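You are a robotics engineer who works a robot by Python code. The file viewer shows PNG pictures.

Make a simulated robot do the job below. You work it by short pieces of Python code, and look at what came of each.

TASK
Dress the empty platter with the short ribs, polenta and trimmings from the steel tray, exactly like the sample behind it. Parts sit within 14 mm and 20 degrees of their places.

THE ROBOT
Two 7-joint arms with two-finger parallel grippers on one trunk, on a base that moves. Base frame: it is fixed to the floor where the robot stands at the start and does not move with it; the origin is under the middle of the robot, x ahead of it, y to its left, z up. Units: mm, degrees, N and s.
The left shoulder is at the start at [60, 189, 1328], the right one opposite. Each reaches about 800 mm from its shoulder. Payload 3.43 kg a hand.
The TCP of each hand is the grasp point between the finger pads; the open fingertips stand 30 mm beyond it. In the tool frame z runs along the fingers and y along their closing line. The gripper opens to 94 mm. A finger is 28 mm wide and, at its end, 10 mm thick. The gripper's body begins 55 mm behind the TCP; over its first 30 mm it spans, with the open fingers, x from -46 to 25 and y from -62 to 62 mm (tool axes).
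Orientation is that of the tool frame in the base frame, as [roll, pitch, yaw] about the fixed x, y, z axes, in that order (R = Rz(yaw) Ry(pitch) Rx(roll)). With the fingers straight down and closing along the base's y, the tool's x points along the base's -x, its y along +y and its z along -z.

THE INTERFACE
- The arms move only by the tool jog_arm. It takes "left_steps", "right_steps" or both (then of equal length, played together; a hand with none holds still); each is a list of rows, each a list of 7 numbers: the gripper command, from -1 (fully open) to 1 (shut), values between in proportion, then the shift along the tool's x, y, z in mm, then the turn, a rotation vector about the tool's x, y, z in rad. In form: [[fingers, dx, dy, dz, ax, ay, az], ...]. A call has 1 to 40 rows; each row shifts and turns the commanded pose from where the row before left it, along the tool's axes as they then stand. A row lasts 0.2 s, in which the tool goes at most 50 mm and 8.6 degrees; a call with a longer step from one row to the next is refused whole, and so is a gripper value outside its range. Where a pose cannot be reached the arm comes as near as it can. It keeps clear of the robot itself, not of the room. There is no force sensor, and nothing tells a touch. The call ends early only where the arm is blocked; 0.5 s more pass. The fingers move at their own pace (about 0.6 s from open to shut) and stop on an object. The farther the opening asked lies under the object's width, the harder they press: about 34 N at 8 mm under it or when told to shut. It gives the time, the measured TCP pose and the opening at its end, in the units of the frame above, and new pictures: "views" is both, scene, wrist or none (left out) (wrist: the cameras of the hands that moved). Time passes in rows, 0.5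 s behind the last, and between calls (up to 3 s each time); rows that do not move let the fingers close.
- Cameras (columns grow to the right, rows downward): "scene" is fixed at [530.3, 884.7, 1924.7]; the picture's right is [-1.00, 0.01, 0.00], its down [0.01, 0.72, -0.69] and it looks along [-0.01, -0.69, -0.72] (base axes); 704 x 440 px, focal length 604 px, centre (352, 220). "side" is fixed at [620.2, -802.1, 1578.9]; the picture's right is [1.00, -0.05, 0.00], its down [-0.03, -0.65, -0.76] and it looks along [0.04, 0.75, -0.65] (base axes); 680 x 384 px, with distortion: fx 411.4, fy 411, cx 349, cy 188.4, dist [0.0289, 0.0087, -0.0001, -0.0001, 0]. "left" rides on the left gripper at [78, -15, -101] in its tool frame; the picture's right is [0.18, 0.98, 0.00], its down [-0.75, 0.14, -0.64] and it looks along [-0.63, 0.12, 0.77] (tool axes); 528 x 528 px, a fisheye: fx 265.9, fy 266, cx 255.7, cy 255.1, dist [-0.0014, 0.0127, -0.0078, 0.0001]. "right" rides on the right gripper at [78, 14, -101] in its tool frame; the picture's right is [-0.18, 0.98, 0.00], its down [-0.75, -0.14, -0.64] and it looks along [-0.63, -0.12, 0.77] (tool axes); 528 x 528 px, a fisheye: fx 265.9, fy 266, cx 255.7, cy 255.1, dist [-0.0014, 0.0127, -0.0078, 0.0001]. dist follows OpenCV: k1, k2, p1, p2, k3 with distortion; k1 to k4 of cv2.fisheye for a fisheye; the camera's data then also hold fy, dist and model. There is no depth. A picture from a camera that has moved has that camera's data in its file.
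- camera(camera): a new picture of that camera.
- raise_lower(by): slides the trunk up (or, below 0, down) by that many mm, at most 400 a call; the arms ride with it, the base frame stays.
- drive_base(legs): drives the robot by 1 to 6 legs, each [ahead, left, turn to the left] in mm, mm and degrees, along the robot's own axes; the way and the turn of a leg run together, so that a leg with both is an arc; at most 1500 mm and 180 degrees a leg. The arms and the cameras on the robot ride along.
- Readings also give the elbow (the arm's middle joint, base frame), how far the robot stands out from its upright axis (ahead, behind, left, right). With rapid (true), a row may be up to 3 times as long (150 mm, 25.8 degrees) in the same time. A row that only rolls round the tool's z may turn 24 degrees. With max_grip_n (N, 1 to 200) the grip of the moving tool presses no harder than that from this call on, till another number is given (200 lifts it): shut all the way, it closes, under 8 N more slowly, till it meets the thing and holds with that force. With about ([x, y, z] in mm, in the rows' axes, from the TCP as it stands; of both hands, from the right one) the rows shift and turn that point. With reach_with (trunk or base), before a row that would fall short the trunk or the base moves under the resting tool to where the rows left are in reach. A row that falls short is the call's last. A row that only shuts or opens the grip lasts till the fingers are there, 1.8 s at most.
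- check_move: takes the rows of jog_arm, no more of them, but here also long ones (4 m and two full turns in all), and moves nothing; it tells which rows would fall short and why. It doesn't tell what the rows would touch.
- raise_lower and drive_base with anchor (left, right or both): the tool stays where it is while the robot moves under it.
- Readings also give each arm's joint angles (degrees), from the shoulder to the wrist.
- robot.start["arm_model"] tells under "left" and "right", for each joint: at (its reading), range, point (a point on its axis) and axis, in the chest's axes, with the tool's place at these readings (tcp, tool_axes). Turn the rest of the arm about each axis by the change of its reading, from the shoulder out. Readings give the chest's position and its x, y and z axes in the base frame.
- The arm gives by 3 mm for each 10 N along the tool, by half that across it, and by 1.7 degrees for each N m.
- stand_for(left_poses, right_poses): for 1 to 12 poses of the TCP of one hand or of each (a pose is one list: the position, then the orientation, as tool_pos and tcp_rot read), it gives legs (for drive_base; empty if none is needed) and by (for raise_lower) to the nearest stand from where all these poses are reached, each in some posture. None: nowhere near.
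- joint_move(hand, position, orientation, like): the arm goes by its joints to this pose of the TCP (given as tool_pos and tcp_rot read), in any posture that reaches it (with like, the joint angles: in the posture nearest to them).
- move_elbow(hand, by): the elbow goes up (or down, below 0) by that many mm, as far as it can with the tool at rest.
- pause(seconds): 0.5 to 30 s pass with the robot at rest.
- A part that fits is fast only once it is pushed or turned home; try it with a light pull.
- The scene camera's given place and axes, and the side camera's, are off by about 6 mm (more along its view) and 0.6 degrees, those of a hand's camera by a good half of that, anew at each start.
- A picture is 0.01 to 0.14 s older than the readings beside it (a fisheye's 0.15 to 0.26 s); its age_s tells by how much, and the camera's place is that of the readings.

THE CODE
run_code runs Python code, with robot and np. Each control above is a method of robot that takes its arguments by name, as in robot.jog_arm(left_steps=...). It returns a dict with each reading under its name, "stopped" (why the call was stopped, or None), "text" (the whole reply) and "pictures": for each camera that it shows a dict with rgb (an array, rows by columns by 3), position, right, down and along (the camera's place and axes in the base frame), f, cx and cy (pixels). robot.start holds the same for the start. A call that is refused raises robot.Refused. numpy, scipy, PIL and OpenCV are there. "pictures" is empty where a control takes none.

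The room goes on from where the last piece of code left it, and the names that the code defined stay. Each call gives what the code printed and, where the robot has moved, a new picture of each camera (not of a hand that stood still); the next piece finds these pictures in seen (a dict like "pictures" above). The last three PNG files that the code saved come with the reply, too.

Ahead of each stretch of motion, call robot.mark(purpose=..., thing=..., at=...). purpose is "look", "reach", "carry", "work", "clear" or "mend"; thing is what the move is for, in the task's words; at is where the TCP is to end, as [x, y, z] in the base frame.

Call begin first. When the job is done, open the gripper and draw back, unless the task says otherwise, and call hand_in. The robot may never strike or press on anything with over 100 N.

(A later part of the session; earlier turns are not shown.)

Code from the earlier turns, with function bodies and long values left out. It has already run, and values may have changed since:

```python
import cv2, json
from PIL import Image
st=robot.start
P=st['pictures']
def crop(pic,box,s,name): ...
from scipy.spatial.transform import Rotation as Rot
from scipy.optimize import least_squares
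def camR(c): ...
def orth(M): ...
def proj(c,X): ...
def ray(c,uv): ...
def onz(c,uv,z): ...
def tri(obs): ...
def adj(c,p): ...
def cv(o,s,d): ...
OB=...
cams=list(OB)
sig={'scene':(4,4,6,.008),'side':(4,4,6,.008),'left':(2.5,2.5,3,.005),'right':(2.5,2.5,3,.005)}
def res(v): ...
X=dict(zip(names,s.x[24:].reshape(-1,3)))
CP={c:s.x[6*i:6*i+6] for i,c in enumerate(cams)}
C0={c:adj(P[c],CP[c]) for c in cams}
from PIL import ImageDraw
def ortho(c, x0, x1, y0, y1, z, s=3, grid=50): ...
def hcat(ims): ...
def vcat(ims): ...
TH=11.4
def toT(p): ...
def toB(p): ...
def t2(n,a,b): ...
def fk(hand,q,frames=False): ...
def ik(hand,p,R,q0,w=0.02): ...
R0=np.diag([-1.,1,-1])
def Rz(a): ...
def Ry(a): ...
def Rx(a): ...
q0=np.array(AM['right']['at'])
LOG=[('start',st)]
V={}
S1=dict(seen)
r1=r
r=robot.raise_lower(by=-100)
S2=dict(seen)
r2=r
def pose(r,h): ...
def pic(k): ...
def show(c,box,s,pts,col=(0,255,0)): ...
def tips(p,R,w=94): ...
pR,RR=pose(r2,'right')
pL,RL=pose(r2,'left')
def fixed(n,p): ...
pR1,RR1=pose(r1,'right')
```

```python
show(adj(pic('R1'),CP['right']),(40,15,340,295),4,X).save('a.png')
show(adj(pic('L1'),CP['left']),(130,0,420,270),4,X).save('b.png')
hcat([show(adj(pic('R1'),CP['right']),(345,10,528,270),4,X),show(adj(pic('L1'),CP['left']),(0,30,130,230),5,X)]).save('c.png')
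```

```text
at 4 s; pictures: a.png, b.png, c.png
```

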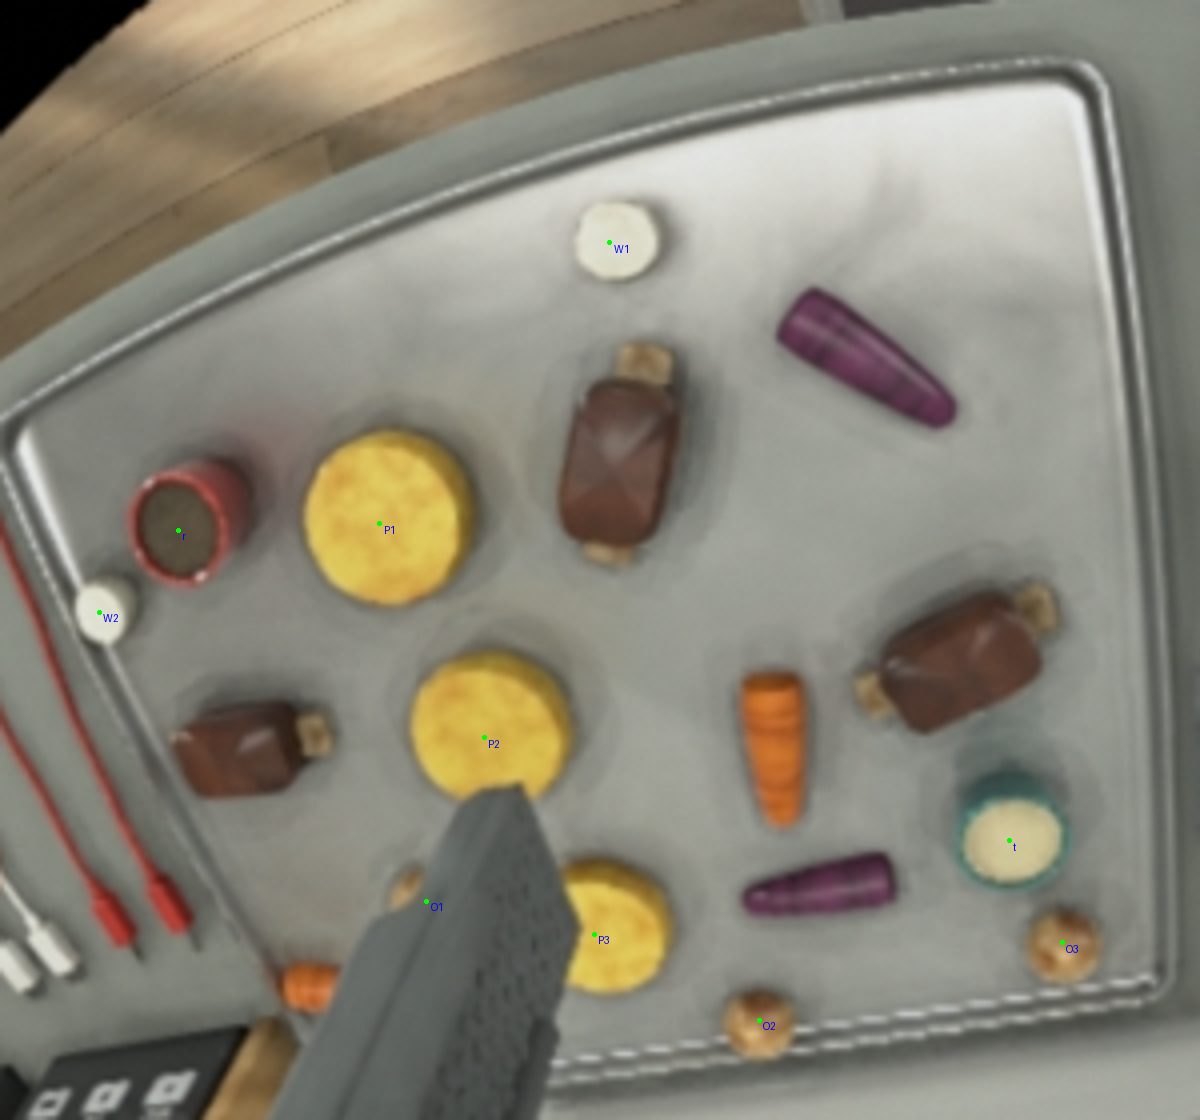

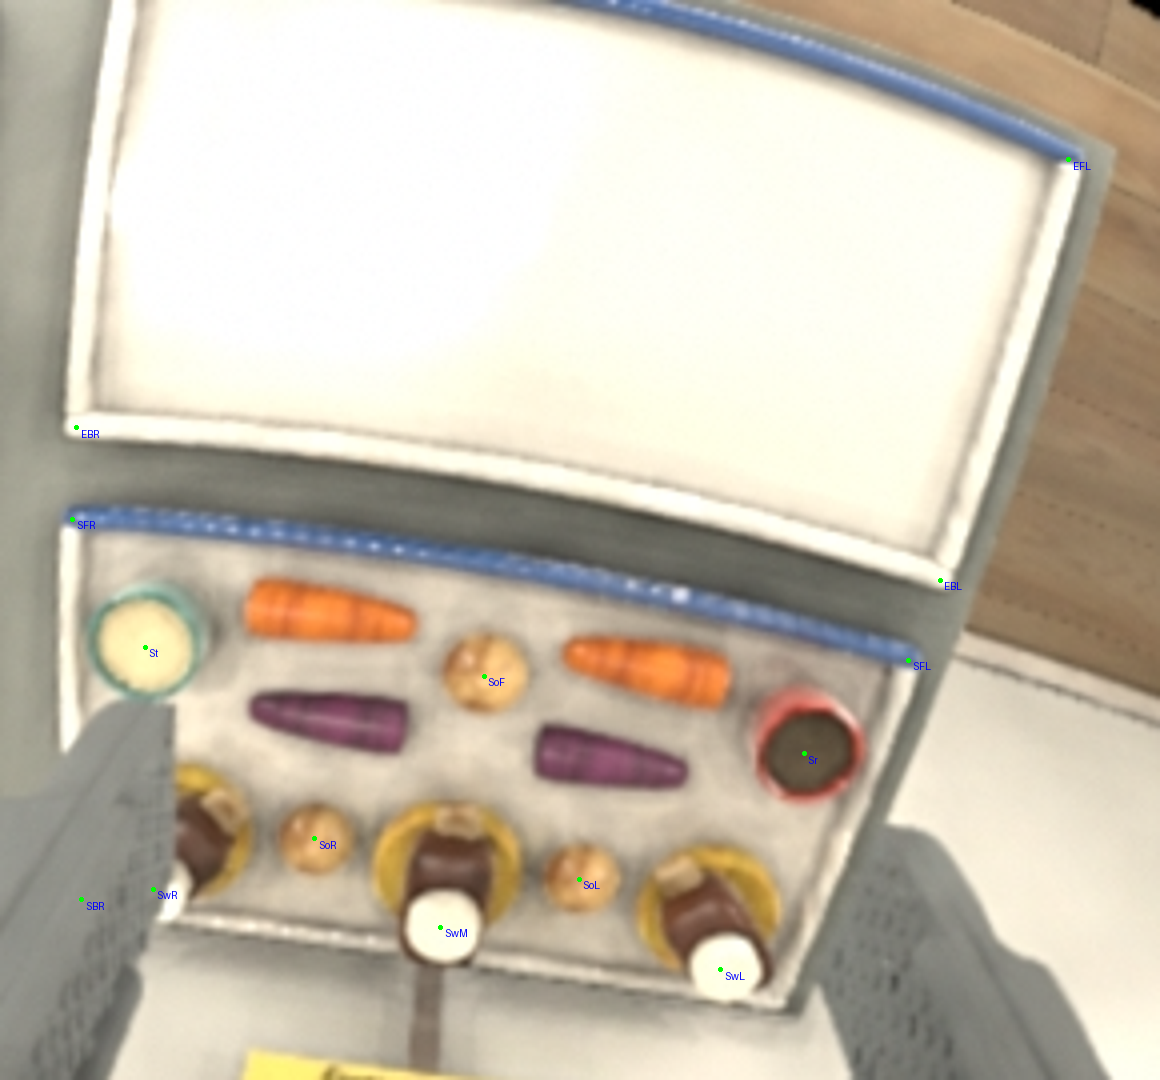

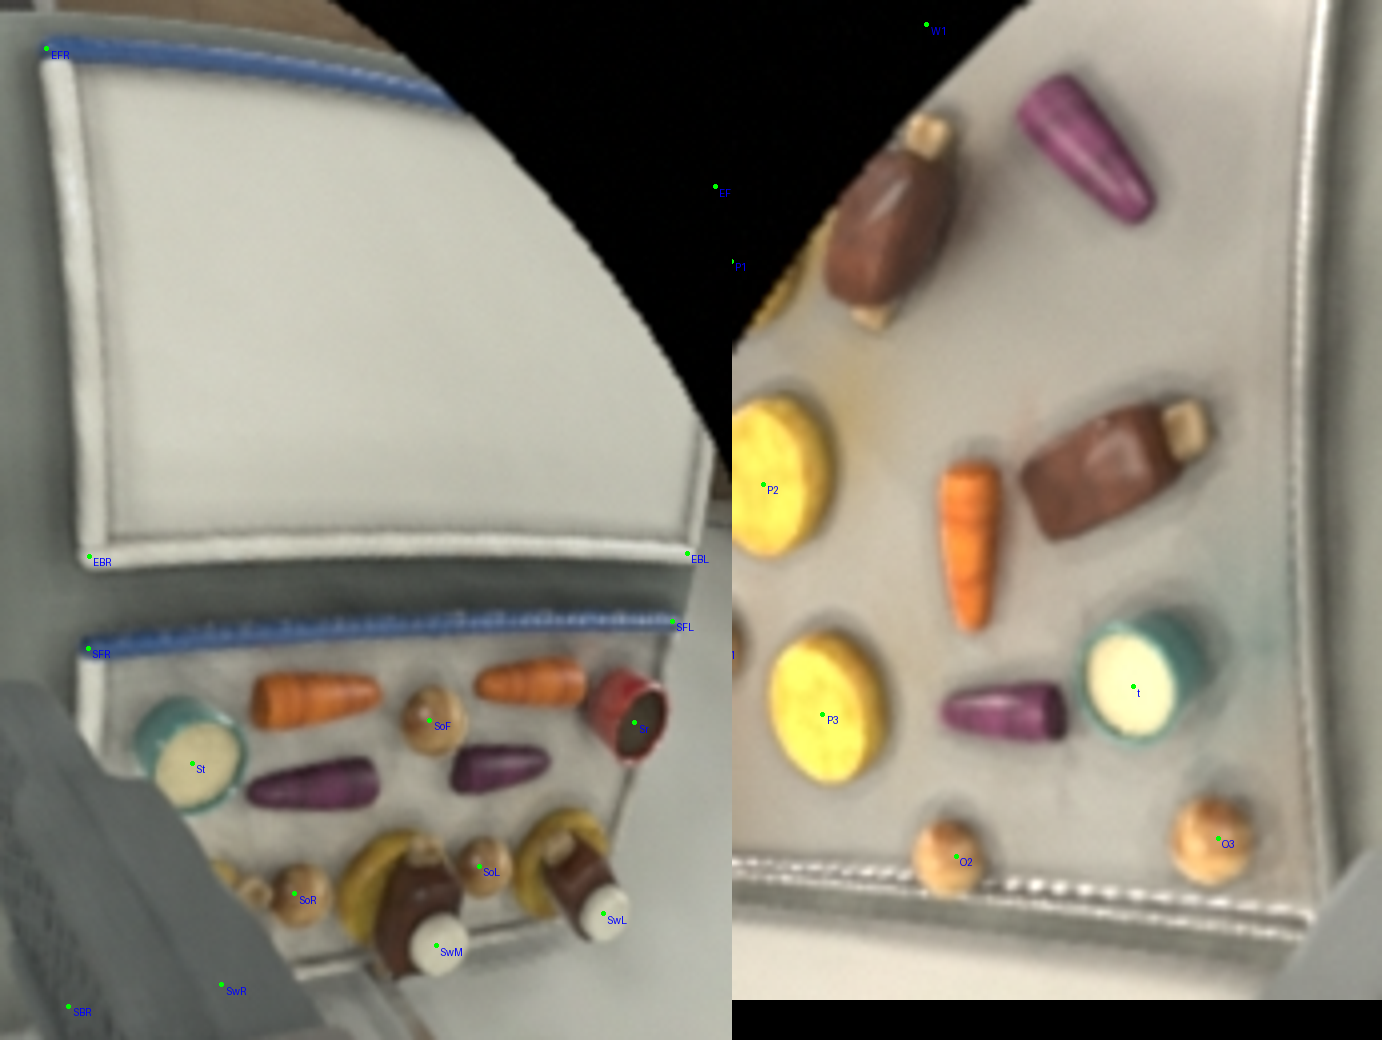

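```python
VW={'scene':('scene',P['scene']),'side':('side',P['side']),'left':('left',P['left']),'right':('right',P['right']),
    'R1':('right',pic('R1')),'R2':('right',pic('R2')),'L1':('left',pic('L1')),'L2':('left',pic('L2'))}
OB['R1']={**cv((40,15),4,dict(W1=(616,241),P1=(383,521),r=(178,528),W2=(101,613),t=(1012,843),O3=(1064,947),O2=(760,1024),P2=(485,736))),
          **cv((345,10),4,dict(EFR=(53,52),EBR=(94,555),SFR=(91,648),SoF=(434,720),Sr=(640,722),St=(199,765),SoR=(301,895),SwM=(440,946),SwL=(605,913)))}
OB['R2']={**cv((0,0),3.6,dict(W1=(615,287),P1=(366,631),r=(147,641),W2=(95,720))),**cv((130,150),5,dict(t=(866,613)))}
OB['L1']={**cv((130,0),4,dict(St=(146,645),SoF=(486,672),Sr=(809,750),SoR=(316,838),SoL=(582,877),SwM=(443,926),SwL=(726,967),EBR=(78,424),EBL=(946,574),SFR=(73,520),SFL=(911,659),EFL=(1071,157))),
          **cv((-732/5,30),5,dict(t=(1128,686),O3=(1211,841),O2=(949,858),P3=(820,713)))}
OB['L2']={**cv((130,150),5,dict(SoF=(603,252),SoR=(345,492),SoL=(751,547),SwM=(540,643))),**cv((80,60),4,dict(SwL=(972,916),EBR=(155,248),EBL=(1256,436),SFR=(158,368),SFL=(1211,541)))}
FT={'right':cv((130,150),5,{(14,1):(1045,159),(-14,1):(1047,365),(14,-1):(202,303),(-14,-1):(279,485)}),
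    'left':cv((130,150),5,{(14,-1):(219,131),(-14,-1):(217,350),(14,1):(1100,280),(-14,1):(1023,467)})}
def BA():
    global X,CP,PV,FG
    names=sorted({n for c in OB for n in OB[c]}); hv=[k for k in VW if VW[k][0] in('left','right')]
    for n in names:
        if n not in X: X[n]=tri([(adj(VW[c][1],CP[VW[c][0]]),OB[c][n]) for c in OB if n in OB[c]])
    nh=len(hv)
    def un(v): return {c:v[6*i:6*i+6] for i,c in enumerate(cams)},{k:v[24+6*i:30+6*i] for i,k in enumerate(hv)},v[24+6*nh:27+6*nh],dict(zip(names,v[27+6*nh:].reshape(-1,3)))
    def res(v):
        cp,pv,fg,X=un(v); out=[]
        for c in cams:
            s=sig[c]; out+=list(cp[c]/np.array([s[0],s[1],s[2],s[3],s[3],s[3]]))
        for k in hv: out+=list(pv[k]/np.array([.7,.7,.7,.0015,.0015,.0015]))
        for k,(c,pc) in VW.items():
            C=adj(pc,cp[c]+pv.get(k,0)); ns=list(OB[k])
            out+=list(((proj(C,[X[n] for n in ns])-np.array([OB[k][n] for n in ns]))/0.5).ravel())
        for h,k in (('right','R2'),('left','L2')):
            p,R=pose(r2,h); C=adj(VW[k][1],cp[h])
            for (x,sy),uv in FT[h].items(): out+=list((proj(C,p+R@np.array([x*fg[1],sy*fg[0],fg[2]]))[0]-uv)/0.7)
        out+=[(fg[0]-48)/3,(fg[1]-1)/.05,(fg[2]-30)/1.]
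        for g in (['P1','P2','P3'],['O1','O2','O3'],['W1','W2'],['r','t'],['EFR','EBR','EBL','EFL','SFR','SBR','SFL'],['SwR','SwM','SwL'],['SoF','SoR','SoL'],['St','Sr']):
            z=np.array([X[n][2] for n in g]); out+=list((z-z.mean())/0.5)
        return np.array(out)
    v0=np.r_[np.concatenate([CP[c] for c in cams]),np.zeros(6*nh),48,1,30,np.array([X[n] for n in names]).ravel()]
    s=least_squares(res,v0,loss='soft_l1',x_scale='jac',max_nfev=40)
    CP,PV,FG,X=un(s.x); print('cost',s.cost,len(s.fun),'fg',FG.round(2).tolist())
    for c in cams: print(c,CP[c][:3],np.degrees(CP[c][3:]).round(2).tolist())
    for k in hv: print(k,PV[k][:3],np.degrees(PV[k][3:]).round(2).tolist())
    for n in names: print(n,toT(X[n]),max(np.abs(proj(cam(k),X[n])[0]-OB[k][n]).max() for k in OB if n in OB[k]).round(1))
def cam(k): return adj(VW[k][1],CP[VW[k][0]]+PV.get(k,0))
BA(); C0={c:cam(c) for c in cams}
```

```text
cost 34.000560330522646 330 fg [49.15, 0.99, 29.99]
scene [ 3.1 -0.6 -1.7] [0.16, -0.0, -0.14]
side [ 0.8  0.2 -1.6] [0.12, 0.05, 0.08]
left [-3.2  2.5  5.4] [0.07, 0.04, 0.4]
right [-2.3 -1.8 -1.6] [0.03, 0.13, 0.24]
left [ 0.4 -0.4 -0.2] [0.03, 0.07, -0.02]
right [ 0.6  0.1 -0. ] [-0.0, 0.05, 0.03]
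R1 [-0.3  0.3  0.6] [-0.01, -0.04, 0.01]
R2 [-0.3  0.2 -0.3] [-0.02, 0.0, -0.01]
L1 [-0.1 -0.3  0.6] [0.01, -0.02, 0.01]
L2 [ 0.1 -0.  -0.6] [0.0, -0.01, 0.04]
EBL [617.3 227.2 871.8] 0.6
EBR [616.9 -89.9 872.1] 1.1
EFL [448.4 226.8 872.2] 0.5
EFR [447.5 -90.6 871.9] 0.8
O1 [ 704.  -443.   874.4] 0.1
O2 [ 794.2 -323.3  874.3] 0.5
O3 [ 776.6 -191.8  874.4] 0.5
P1 [ 550.3 -391.6  880. ] 0.6
P2 [ 636.  -385.   880.2] 0.4
P3 [ 730.  -373.9  880.1] 0.2
SBR [821.5 -90.4 872.1] 0.2
SFL [653.3 226.2 872.1] 0.6
SFR [652.4 -90.4 871.9] 0.5
SoF [691.9  68.  878.4] 0.6
SoL [771.9 121.3 878.8] 0.3
SoR [771.6  13.1 878.8] 0.4
Sr [692.6 189.9 892.5] 0.4
St [692.3 -54.2 892.3] 0.6
SwL [776.7 176.6 920.2] 0.4
SwM [776.6  66.9 920.3] 0.4
SwR [777.  -42.9 920.3] 0.2
W1 [ 486.4 -292.5  877.1] 0.4
W2 [ 542.3 -523.6  877.3] 0.4
r [ 524.7 -464.2  888.7] 0.9
t [ 712.9 -208.4  888.3] 0.4
at 4 s; pictures: none, as the robot has not moved
```

```python
def orthoT(c,u0,u1,v0,v1,z,s=3,grid=20,marks=()):
    xs=u1-(np.arange(int((u1-u0)*s))+.5)/s; ys=v1-(np.arange(int((v1-v0)*s))+.5)/s
    XX,YY=np.meshgrid(xs,ys,indexing='ij')
    uv=proj(c,toB(np.stack([XX.ravel(),YY.ravel(),np.full(XX.size,z)],1))).reshape(*XX.shape,2).astype(np.float32)-0.5
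    im=Image.fromarray(cv2.remap(np.ascontiguousarray(c['rgb']),uv[...,0],uv[...,1],cv2.INTER_CUBIC))
    d=ImageDraw.Draw(im,'RGBA')
    if grid:
        for x in range(int(np.ceil(u0/grid))*grid,int(u1)+1,grid):
            d.line([(0,(u1-x)*s),(im.width,(u1-x)*s)],fill=(0,255,255,60)); d.text((2,(u1-x)*s),str(x),fill=(0,0,255,255))
        for y in range(int(np.ceil(v0/grid))*grid,int(v1)+1,grid):
            d.line([((v1-y)*s,0),((v1-y)*s,im.height)],fill=(0,255,255,60)); d.text(((v1-y)*s+2,2),str(y),fill=(0,0,255,255))
    for m in marks:
        a,b=(v1-m[1])*s,(u1-m[0])*s; rr=(m[2] if len(m)>2 else .6)*s
        d.ellipse([a-rr,b-rr,a+rr,b+rr],outline=(0,255,0,255))
    return im
vcat([orthoT(cam('L1'),640,830,-100,240,875,3.5),orthoT(cam('L2'),640,830,-100,240,875,3.5)]).save('a.png')
vcat([orthoT(cam('L1'),720,830,-100,240,889,3.5),orthoT(cam('scene'),720,830,-100,240,889,3.5),orthoT(cam('side'),720,830,-100,240,889,3.5)]).save('b.png')
orthoT(cam('R1'),450,830,-560,-140,872,3).save('c.png')
```

```text
at 4 s; pictures: a.png, b.png, c.png
```

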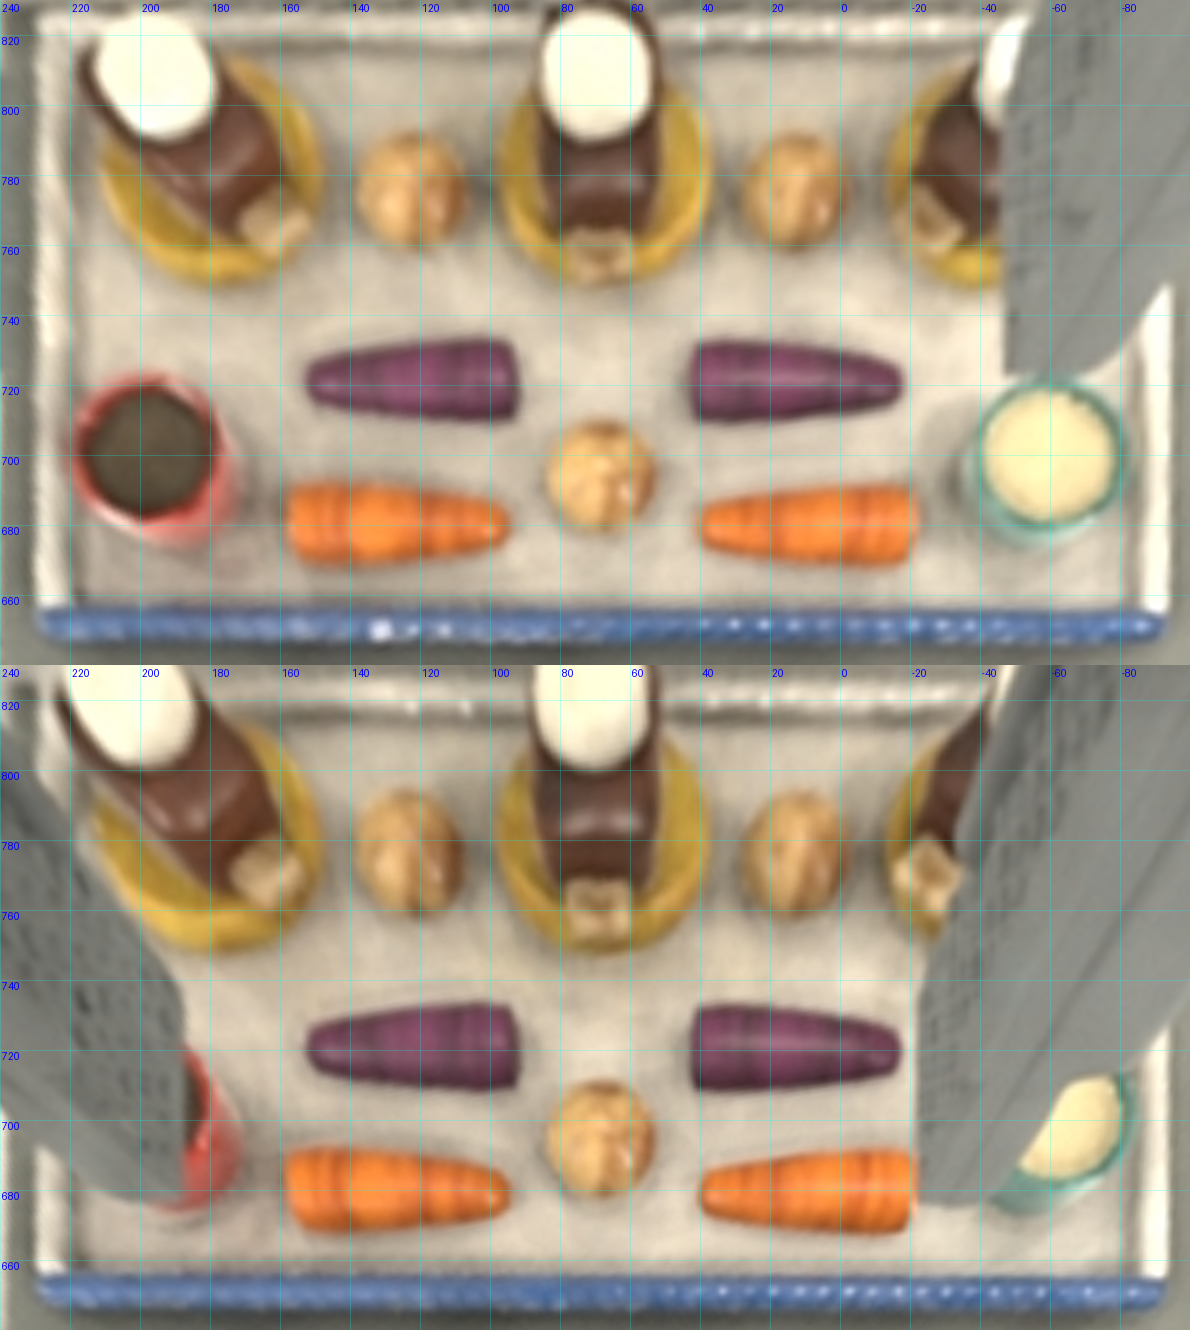

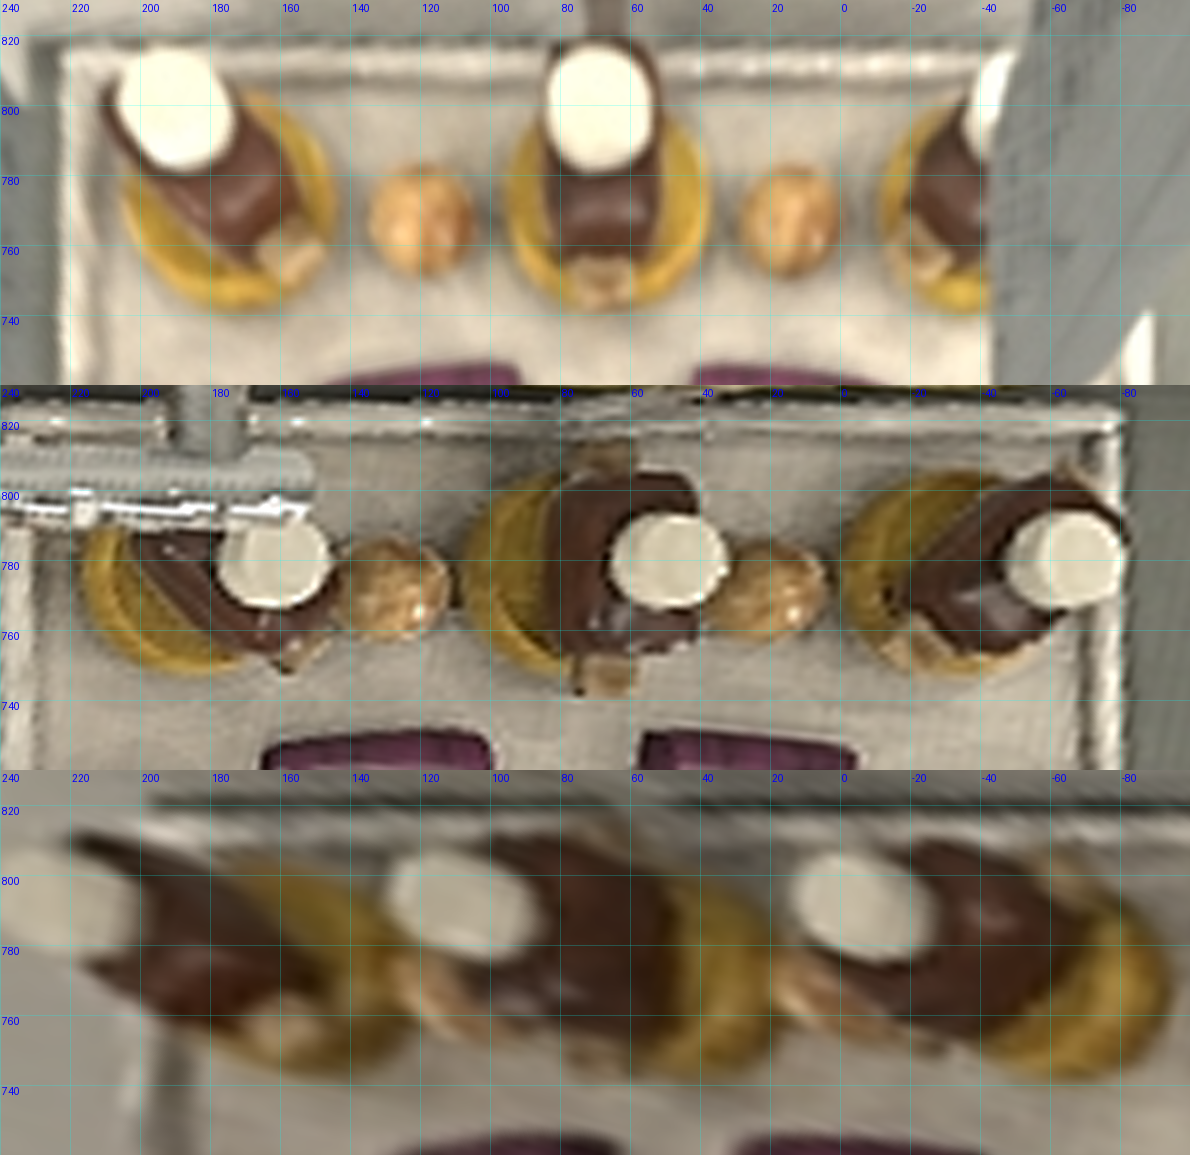

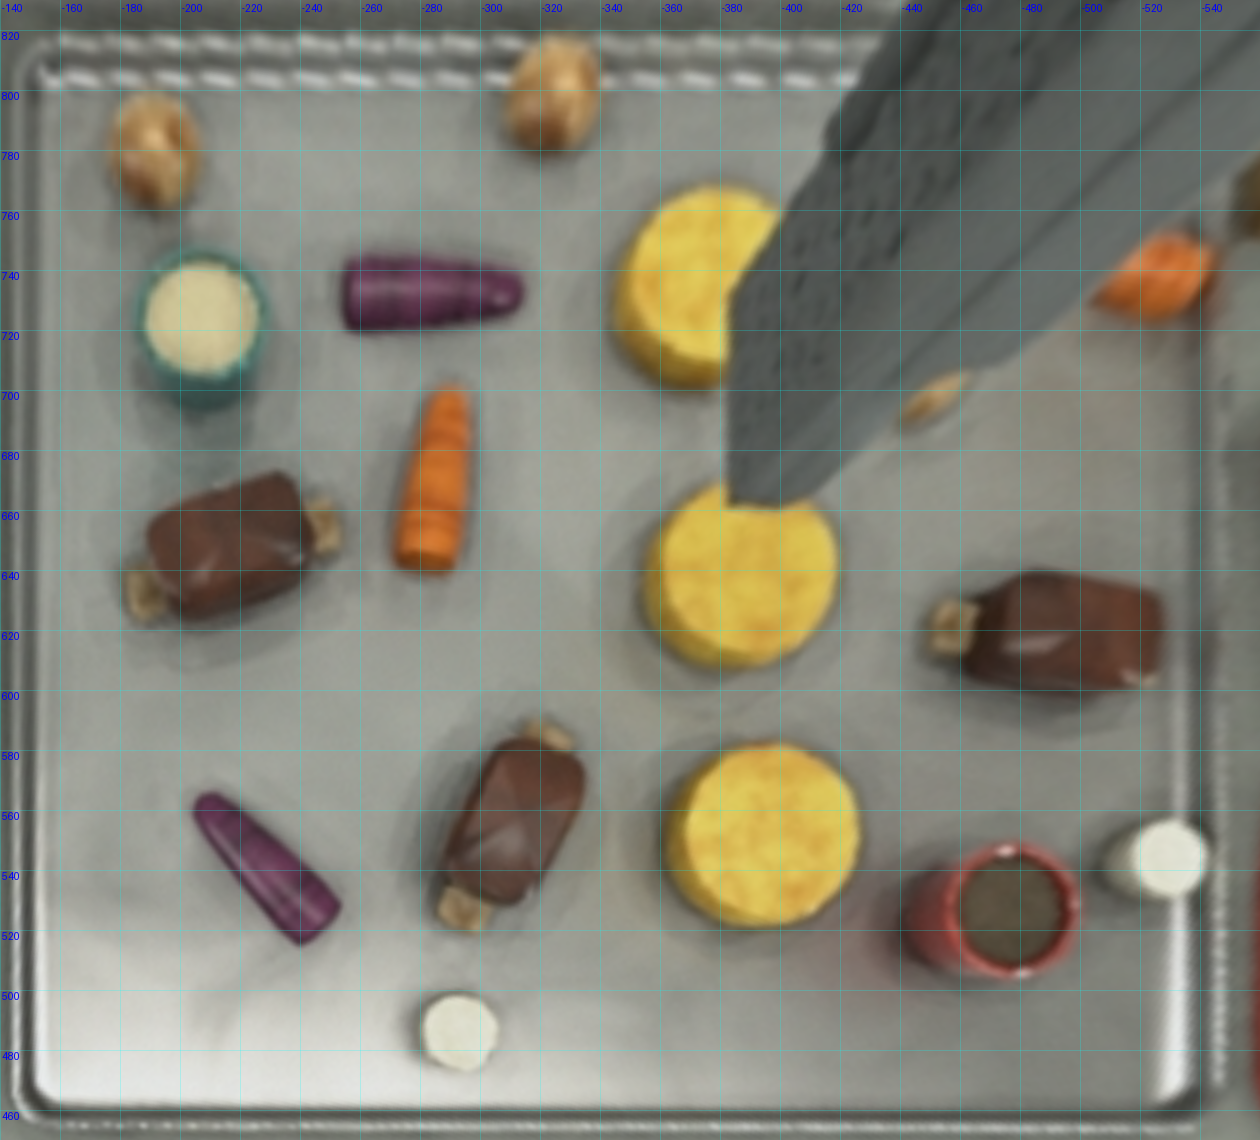

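```python
from scipy.ndimage import map_coordinates
def samp(c,Pts):
    uv=proj(c,Pts)-0.5; im=c['rgb'].astype(float)
    return np.stack([map_coordinates(im[...,k],[uv[:,1],uv[:,0]],order=1) for k in range(3)],1)
def edges(c,ctr,dirv,z,feat,L=25):
    t=np.arange(-L,L,.1); Pt=toB(np.c_[ctr[0]+t*dirv[0],ctr[1]+t*dirv[1],np.full(len(t),z)])
    f=feat(samp(c,Pt)); m=len(t)//2; out=[]
    for sg in(-1,1):
        g=f[m::sg]; bg=np.min(g); 
        i0=np.argmax(g<bg+.25*(g.max()-bg)); top=g[max(0,i0-45):i0].max() if i0>0 else g[0]
        i=np.where(g[:i0+1]>(top+bg)/2)[0]; out.append(Pt[m+sg*(i[-1] if len(i) else 0)])
    return out
def circfit(keys,ctr,dirv,z,feat,L=19):
    E=[]
    for k in keys:
        c=cam(k)
        for e in edges(c,ctr,dirv,z,feat,L):
            a=toT(c['position']); b=toT(e); A=np.array([(a[:2]-ctr)@dirv,a[2]]); B=np.array([(b[:2]-ctr)@dirv,b[2]])
            d=(B-A)/np.linalg.norm(B-A); E.append((B,np.array([-d[1],d[0]])))
    s=least_squares(lambda x:[abs((x[:2]-B)@n)-x[2] for B,n in E],[0,z,10]); return s.x.round(2).tolist(),np.round(s.fun,1).tolist()
fo=lambda c:(c[:,0]-c[:,2])/(c.sum(1)+1)
fp=lambda c:(c[:,0]+c[:,2]-2*c[:,1])/(c.sum(1)+1)
print('orange R',circfit(['left','L1','L2','scene','R1'],np.array([680,-5.]),np.array([1.,0]),876,fo))
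print('orange L',circfit(['left','L1','L2','scene','R1'],np.array([680,140.]),np.array([1.,0]),876,fo))
print('purple R',circfit(['left','L1','L2','scene','R1'],np.array([721,28.]),np.array([1.,0]),876,fp))
print('purple L',circfit(['left','L1','L2','scene','R1'],np.array([721,108.]),np.array([1.,0]),876,fp))
print('tray CO1',circfit(['side','scene','R1','R2','L1'],np.array([655,-282.]),np.array([.2,.98]),873,fo,24))
print('tray CP2',circfit(['side','scene','R1','R2','L1','right'],np.array([531,-238.]),np.array([.72,-.69]),873,fp,24))
print('onion',circfit(['left','L1','L2','scene'],np.array([692,68.]),np.array([1.,0]),878,fo,26))
print('table',toT(tri([(cam('scene'),(200+1135/5,260+680/5)),(cam('L1'),(130+1115/4,150/4)),(cam('L2'),(449,39))])))
def circ(ctr,rad,z,n=24):
    a=np.linspace(0,2*np.pi,n,endpoint=False); return toB(np.c_[ctr[0]+rad*np.cos(a),ctr[1]+rad*np.sin(a),np.full(n,z)])
def showc(c,center,half,s,sets):
    u,v=proj(c,center)[0]; box=(int(u-half),int(v-half),int(u-half)+2*half,int(v-half)+2*half)
    im=Image.fromarray(c['rgb']).crop(box); im=im.resize((int(im.width*s),int(im.height*s)),Image.BICUBIC); d=ImageDraw.Draw(im)
    for pts,col in sets:
        for a,b in (proj(c,pts)-box[:2])*s: d.ellipse([a-1.5,b-1.5,a+1.5,b+1.5],fill=col)
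    return im
ims=[]
for k,h,s in (('scene',20,11),('side',20,11),('R2',40,5.5)):
    row=[]
    for n,rad in (('P1',29),('W1',13),('t',19.5)):
        t=toT(X[n]); row.append(showc(cam(k),X[n],h,s,[(circ(t,rad,t[2]),(0,255,0)),(circ(t,rad,863),(255,0,255))]))
    ims.append(hcat(row))
vcat(ims).save('a.png')
```

```text
orange R ([0.23, 873.72, 10.21], [-0.8, 0.0, 0.3, -0.2, 0.6, -0.1, -0.3, 0.4, 0.2, -0.0])
orange L ([0.45, 873.86, 10.41], [-0.8, 0.3, 0.4, 0.3, 0.3, -0.2, -0.6, 0.0, 0.7, -0.3])
purple R ([0.07, 874.4, 9.38], [-1.0, -0.2, 0.4, 0.1, 0.5, -0.1, 0.1, 0.5, 0.0, -0.3])
purple L ([0.24, 874.58, 9.37], [-0.8, -0.2, 0.2, 0.1, 0.5, -0.2, 0.1, 0.4, -0.1, -0.1])
tray CO1 ([-1.7, 869.62, 11.16], [-0.2, 0.0, 0.9, 0.5, -0.6, -0.2, -0.2, -1.0, 0.1, 0.8])
tray CP2 ([0.33, 867.9, 10.22], [-0.7, -0.6, 0.6, 0.4, 0.2, -0.5, -0.3, 0.5, 1.0, -0.1, -0.7, 0.4])
onion ([-0.19, 879.56, 14.34], [-0.7, -0.3, 0.2, 0.1, 0.2, -0.4, 0.3, 0.6])
table [435.8 247.9 862.2]
at 4 s; pictures: a.png
```

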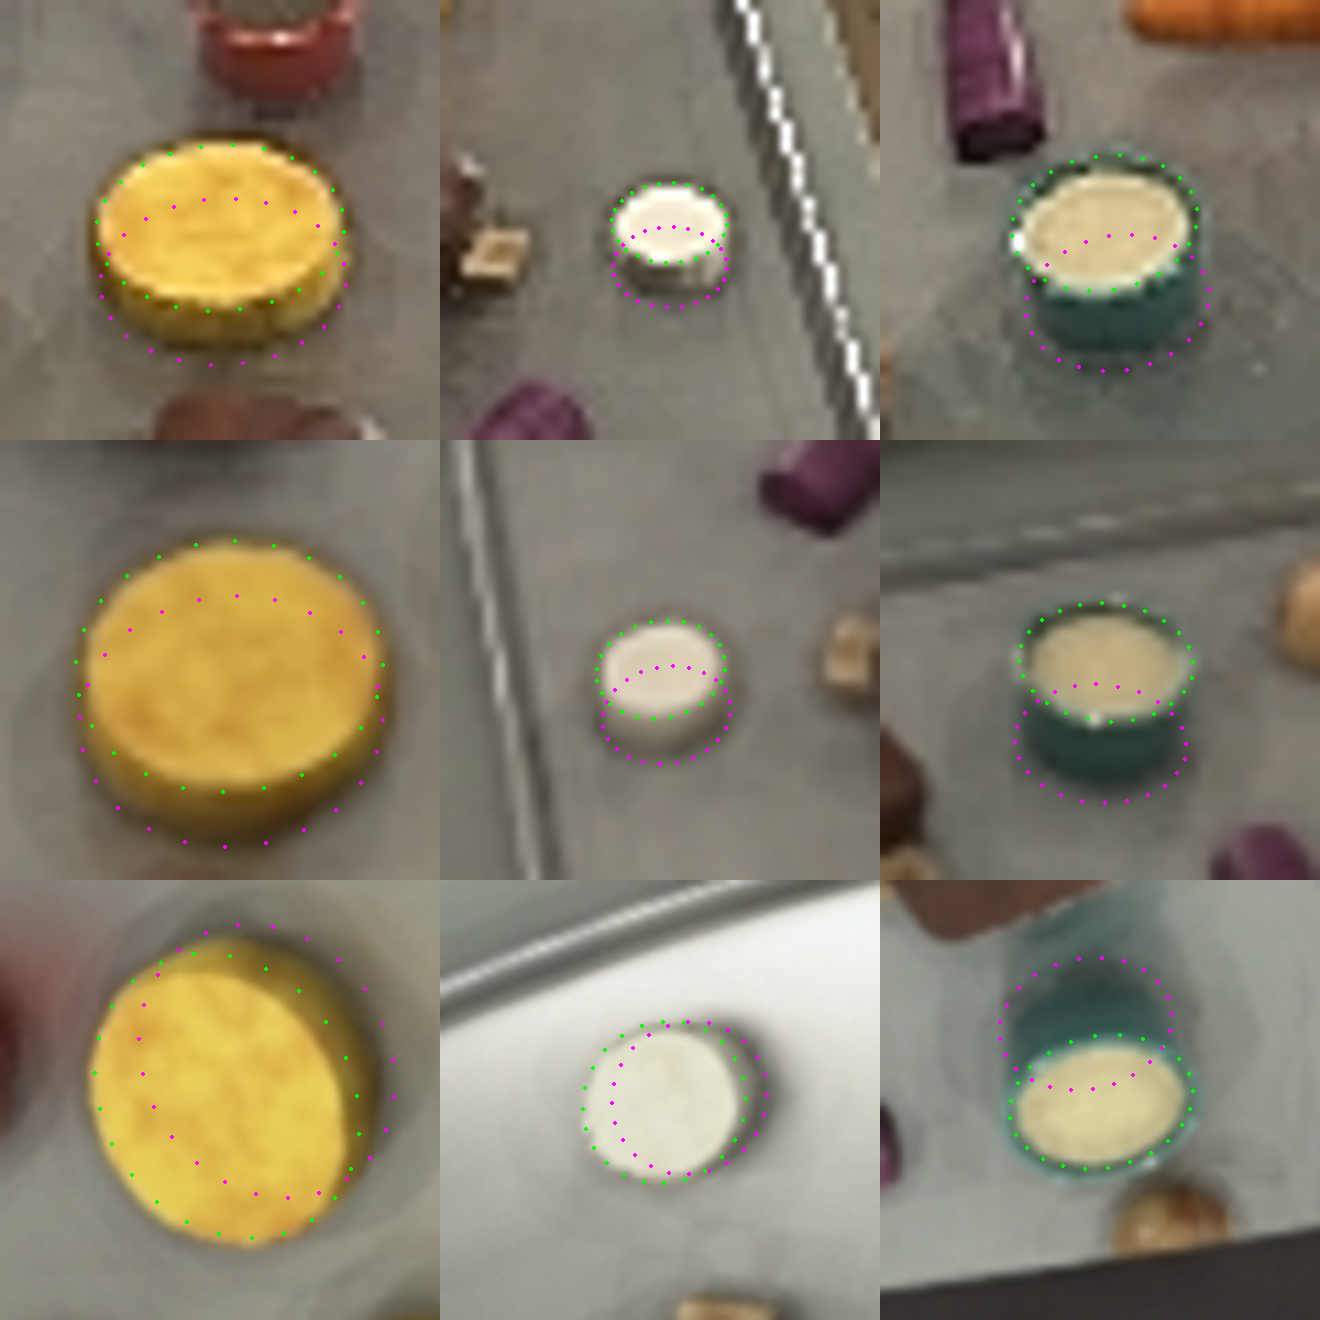

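```python
def RT(psi,tilt=0,roll=0): return Rz(TH+psi)@Ry(-tilt)@Rx(roll)@R0
def G(w): return float(np.clip(1-2*w/94,-1,1))
def tcp(tipT,R): return toB(np.array(tipT,float))-30*R[:,2]     # TCP from the fingertip midpoint (table axes)
def ss(x): x=np.clip(x,0,1); return x*x*(3-2*x)
def sm(x):   # smooth trapezoid, peak 1.33
    x=np.clip(x,0,1); a=.27
    return np.where(x<a,x*x/(2*a*(1-a)),np.where(x>1-a,1-(1-x)**2/(2*a*(1-a)),(x-a/2)/(1-a)))
CUR={h:dict(p=pose(r2,h)[0],R=pose(r2,h)[1],g=-1.) for h in('left','right')}
def rows_of(c,path):
    p,R=c['p'],c['R']; rows=[]
    for q,Q,g in path:
        rows.append([float(g),*map(float,R.T@(q-p)),*map(float,Rot.from_matrix(R.T@Q).as_rotvec())]); p,R=q,Q
    return rows
def okrows(rows,d=47,a=8.2):
    A=np.array(rows); return np.linalg.norm(A[:,1:4],axis=1).max()<=d and np.degrees(np.linalg.norm(A[:,4:],axis=1).max())<=a
def arc(c,p1,R1,g1,zc,n1=5,n3=6,a1=.55,a3=.62,vmax=45,nmin=3,gwin=(.15,.6)):
    p0,Ra,g0=c['p'],c['R'],c['g']; rv=Rot.from_matrix(R1@Ra.T).as_rotvec()
    if zc-p0[2]<3: n1=0
    if zc-p1[2]<3: n3=0
    for N in range(max(nmin,n1+n3-1),41):
        path=[]
        for i in range(1,N+1):
            h=float(sm((i-a1*n1)/(N-a1*n1-a3*n3)))
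            p=p0+(p1-p0)*h
            za=p0[2]+(zc-p0[2])*(ss(i/n1) if n1 else h); p[2]=za+(p1[2]-zc)*(ss((i-(N-n3))/n3) if n3 else h)
            path.append((p,Rot.from_rotvec(rv*h).as_matrix()@Ra,g0+(g1-g0)*float(ss((h-gwin[0])/(gwin[1]-gwin[0])))))
        if okrows(rows_of(c,path),vmax): return path
    raise ValueError('too long')
def line(c,p1,R1=None,g1=None,n=4):
    R1=c['R'] if R1 is None else R1; g1=c['g'] if g1 is None else g1; rv=Rot.from_matrix(R1@c['R'].T).as_rotvec()
    return [(c['p']+(p1-c['p'])*ss(i/n),Rot.from_rotvec(rv*ss(i/n)).as_matrix()@c['R'],g1) for i in range(1,n+1)]
def endof(path): return dict(p=path[-1][0],R=path[-1][1],g=path[-1][2])
def run(path,left=None,views='none',**kw):
    global last
    a=dict(right_steps=rows_of(CUR['right'],path))
    if left is not None: a['left_steps']=rows_of(CUR['left'],left)
    r=robot.jog_arm(views=views,**a,**kw); last=r
    CUR['right']=endof(path)
    if left is not None: CUR['left']=endof(left)
    p,R=pose(r,'right')
    print('t',r['t'],'rows',len(path),'tip',toT(p+30*R[:,2]),'err',toT(p-CUR['right']['p']),np.degrees(Rot.from_matrix(R@CUR['right']['R'].T).as_rotvec()),'gap',r['right_finger_gap'],'q',r['right_joint angles'],'stop',r['stopped'])
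    if r['stopped']: print(r['text']); raise RuntimeError('stopped')
    return r
def chest(r): return np.array(r['chest position']),orth(np.array(r['chest axes']).T)
cp_,cR_=chest(r2)
for n,tip,psi,tl in [('P1',(550,-392,869),0,0),('P3',(730,-374,869),0,0),('PL',(572,178,873),0,0),('O2',(794,-323,869),0,20),('O3',(776,-192,868),0,10),('O1',(704,-443,868),-90,0),('CO2',(740,-505,869),-103,12),('W3',(791,-524,872),-45,30),('W1',(486,-292,867),-45,0),('red',(488,190,876),-90,0),('teal',(488,-54,876),-90,0),('RC',(616,-486,868),79,0),('CP2',(536,-233,866),46,0)]:
    R=RT(psi,tl); p=tcp(tip,R); q,e=ik('right',cR_.T@(p-cp_),cR_.T@R,q0); print(n,q,round(e,1))
print(robot.check_move(left_steps=rows_of(CUR['left'],[(toB([470,420,1080.]),RT(-60),-1)]))['text'])
```

```text
P1 [ 33.2  42.8  26.6 106.   -0.1   4.6 -33.2] 0.0
P3 [ 19.4  63.9   9.3  74.3  -0.   32.5 -19.5] 0.0
PL [-53.2  65.3   8.   71.8   0.   35.   53.1] 0.0
O2 [ 14.   52.8  30.7  67.7  27.2  10.5 -40.1] 0.0
O3 [-2.8 60.4 12.7 79.  -1.5 17.9  4.2] 0.0
O1 [28.2 64.8  8.8 73.1 -0.  33.3 61.7] 0.0
CO2 [ 27.2  75.6   3.7  55.9 -17.1  43.2  88.1] 0.0
W3 [ 27.8  77.1  -7.3  79.  105.3  -8.8 -90.5] 0.2
W1 [ 20.5  34.3  39.4 119.8   0.  -13.6  24.4] 0.0
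red [-62.6  58.6  12.2  81.    0.   28.2 152.5] 0.0
teal [-37.4  24.8  50.5 104.6  65.8   0.   61.5] 0.0
RC [  38.8   56.4   14.7   85.3   -0.    23.6 -117.9] 0.0
CP2 [  4.2  37.2  34.7 115.3  -0.   -7.2 -50.2] 0.0
every row is in reach
at 4 s; pictures: scene, side
```

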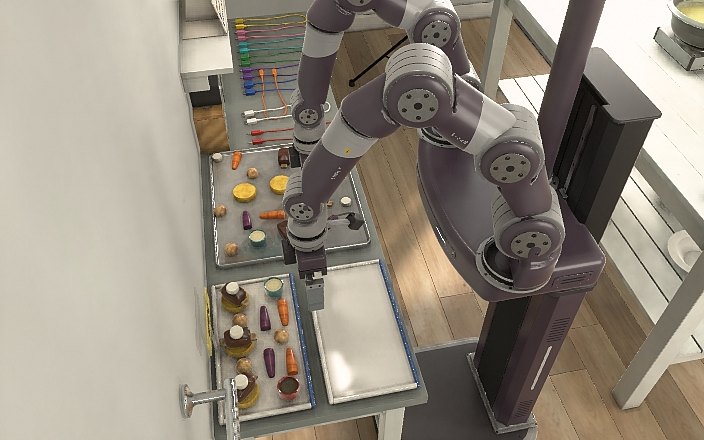

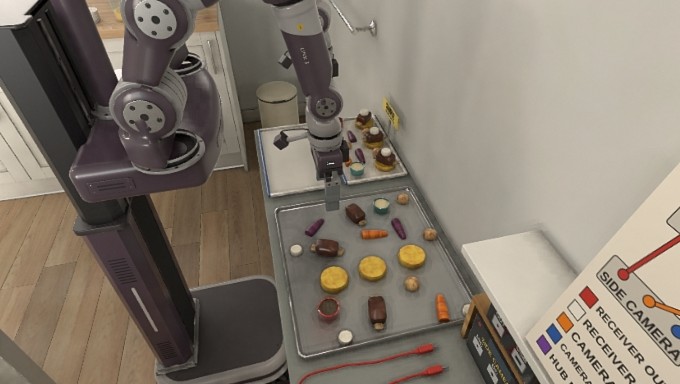

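```python
R=RT(0); p=tcp((550.3,-391.6,893),R)
robot.mark(purpose='reach',thing='first polenta round',at=p.tolist())
path=arc(CUR['right'],p,R,G(72),CUR['right']['p'][2],n3=8,a3=.3,nmin=12)
N=len(path); c=CUR['left']; pl=toB([470,420,1080.]); rv=Rot.from_matrix(RT(-60)@c['R'].T).as_rotvec()
lp=[(c['p']+(pl-c['p'])*float(sm(i/N)),Rot.from_rotvec(rv*float(sm(i/N))).as_matrix()@c['R'],-1) for i in range(1,N+1)]
print(N,okrows(rows_of(c,lp)))
r=run(path,left=lp,views='wrist'); print(r['text'])
def hc(r=None,h='right'):
    c=robot.camera(camera=h)['pictures'][h]; return adj(c,CP[h])
def fx(n):
    c=dict(C0[n]); c['rgb']=robot.camera(camera=n)['pictures'][n]['rgb']; return c
c=hc(); V['R3']=c
orthoT(c,490,610,-470,-320,880,6,marks=[(550.3,-391.6,28.5),(550.3,-391.6)]).save('a.png')
```

```text
12 True
t 7.8 rows 12 tip [ 548.9 -390.2  891. ] err [-1.3  1.3 -2. ] [ 0.3  0.2 -0.2] gap 72.4 q [33.4, 37.8, 27.1, 108.2, 1.0, 7.0, -34.4] stop None
t: 7.8
left_tool_pos: [376.4, 504.5, 1078.9]
left_tcp_rot: [-179.8, 0.0, 131.2]
left_finger_gap: 93.9
left_joint angles: [53.9, 11.6, 22.1, 115.3, -0.1, 31.2, -113.9]
left_elbow: [303.5, 351.8, 1499.0]
right_tool_pos: [615.3, -274.1, 921.0]
right_tcp_rot: [179.7, -0.1, -168.8]
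right_finger_gap: 72.4
right_joint angles: [33.4, 37.8, 27.1, 108.2, 1.0, 7.0, -34.4]
right_elbow: [554.9, -252.3, 1392.7]
left joints allow a turn about the tool's z of: [50.0, -280.0]
right joints allow a turn about the tool's z of: [200.0, -140.0]
trunk travel left (down, up): [-800.0, 190.0]
robot x, y, heading: [220.1, 17.1, 11.5]
stands out: [381.0, 248.0, 531.0, 417.0]
chest position: [220.8, 19.1, 1230.3]
chest axes: [[0.9805, 0.1963, -0.001], [-0.1963, 0.9805, 0.0], [0.001, 0.0002, 1.0]]
at 8 s; pictures: scene, right, left, side, a.png
```

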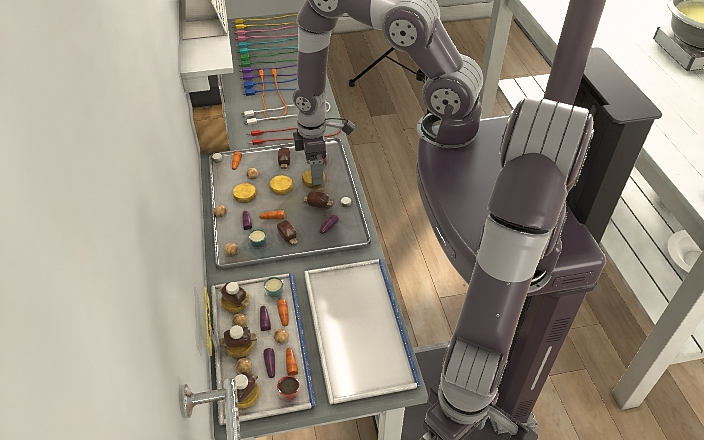

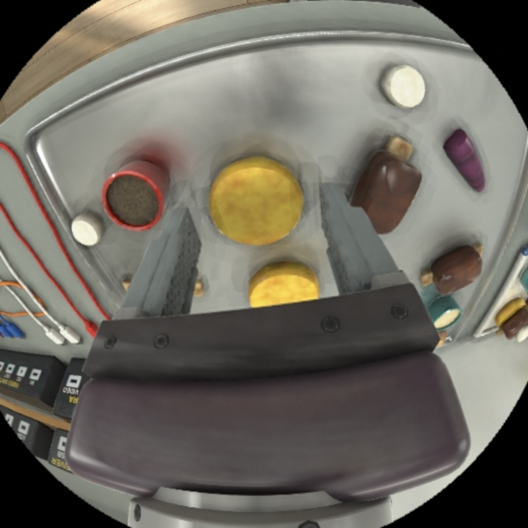

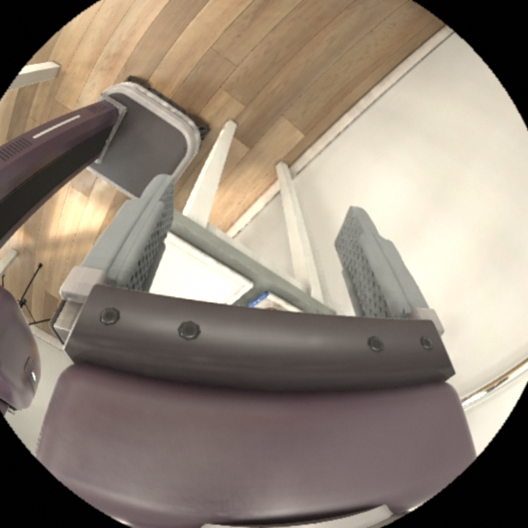

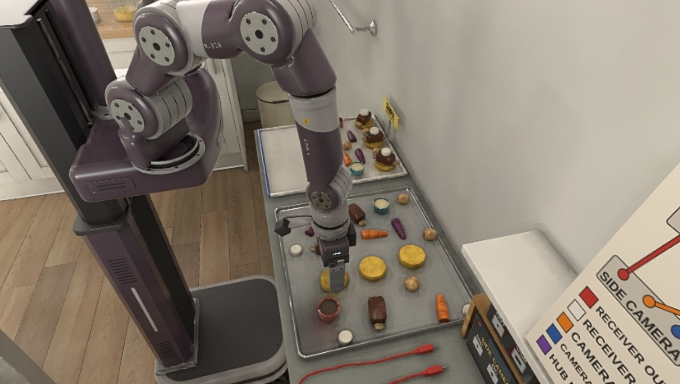

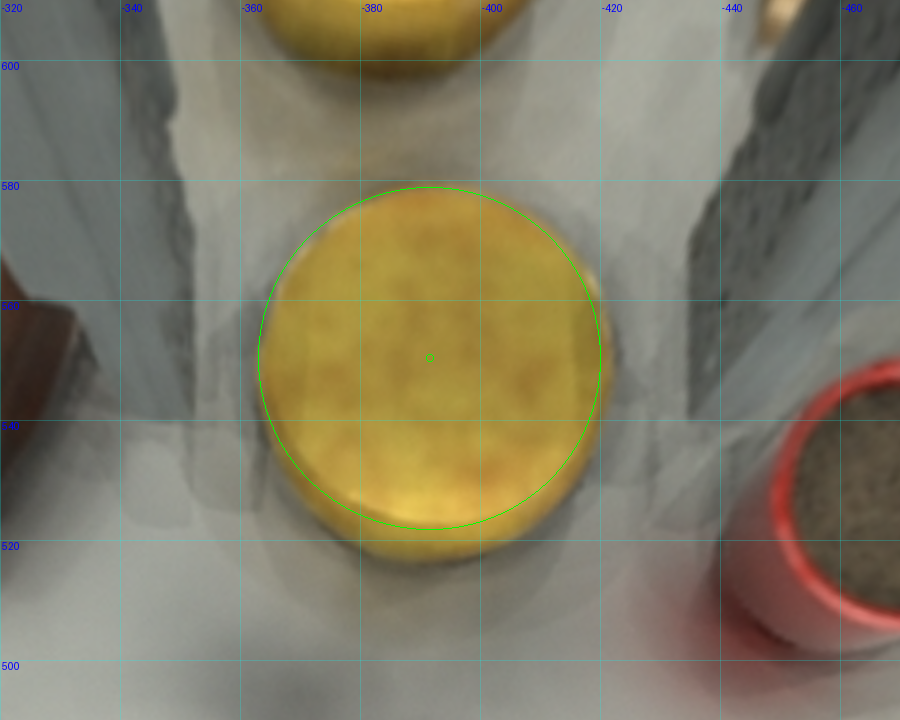

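```python
p=tcp((551.3,-392.8,870.5),R)
robot.mark(purpose='reach',thing='first polenta round',at=p.tolist())
path=line(CUR['right'],p,n=4); path+= [(p,R,1.0)]
r=run(path,max_grip_n=10)
c=hc(); V['R4']=c
crop(c,(150,110,370,300),5,'a.png')
```

```text
t 10.2 rows 5 tip [ 551.8 -391.1  871. ] err [0.5 1.5 0.5] [ 0.3  0.1 -0.2] gap 59.7 q [33.4, 41.5, 28.1, 105.6, 1.7, 4.9, -35.1] stop None
at 10 s; pictures: scene, right, side, a.png
```

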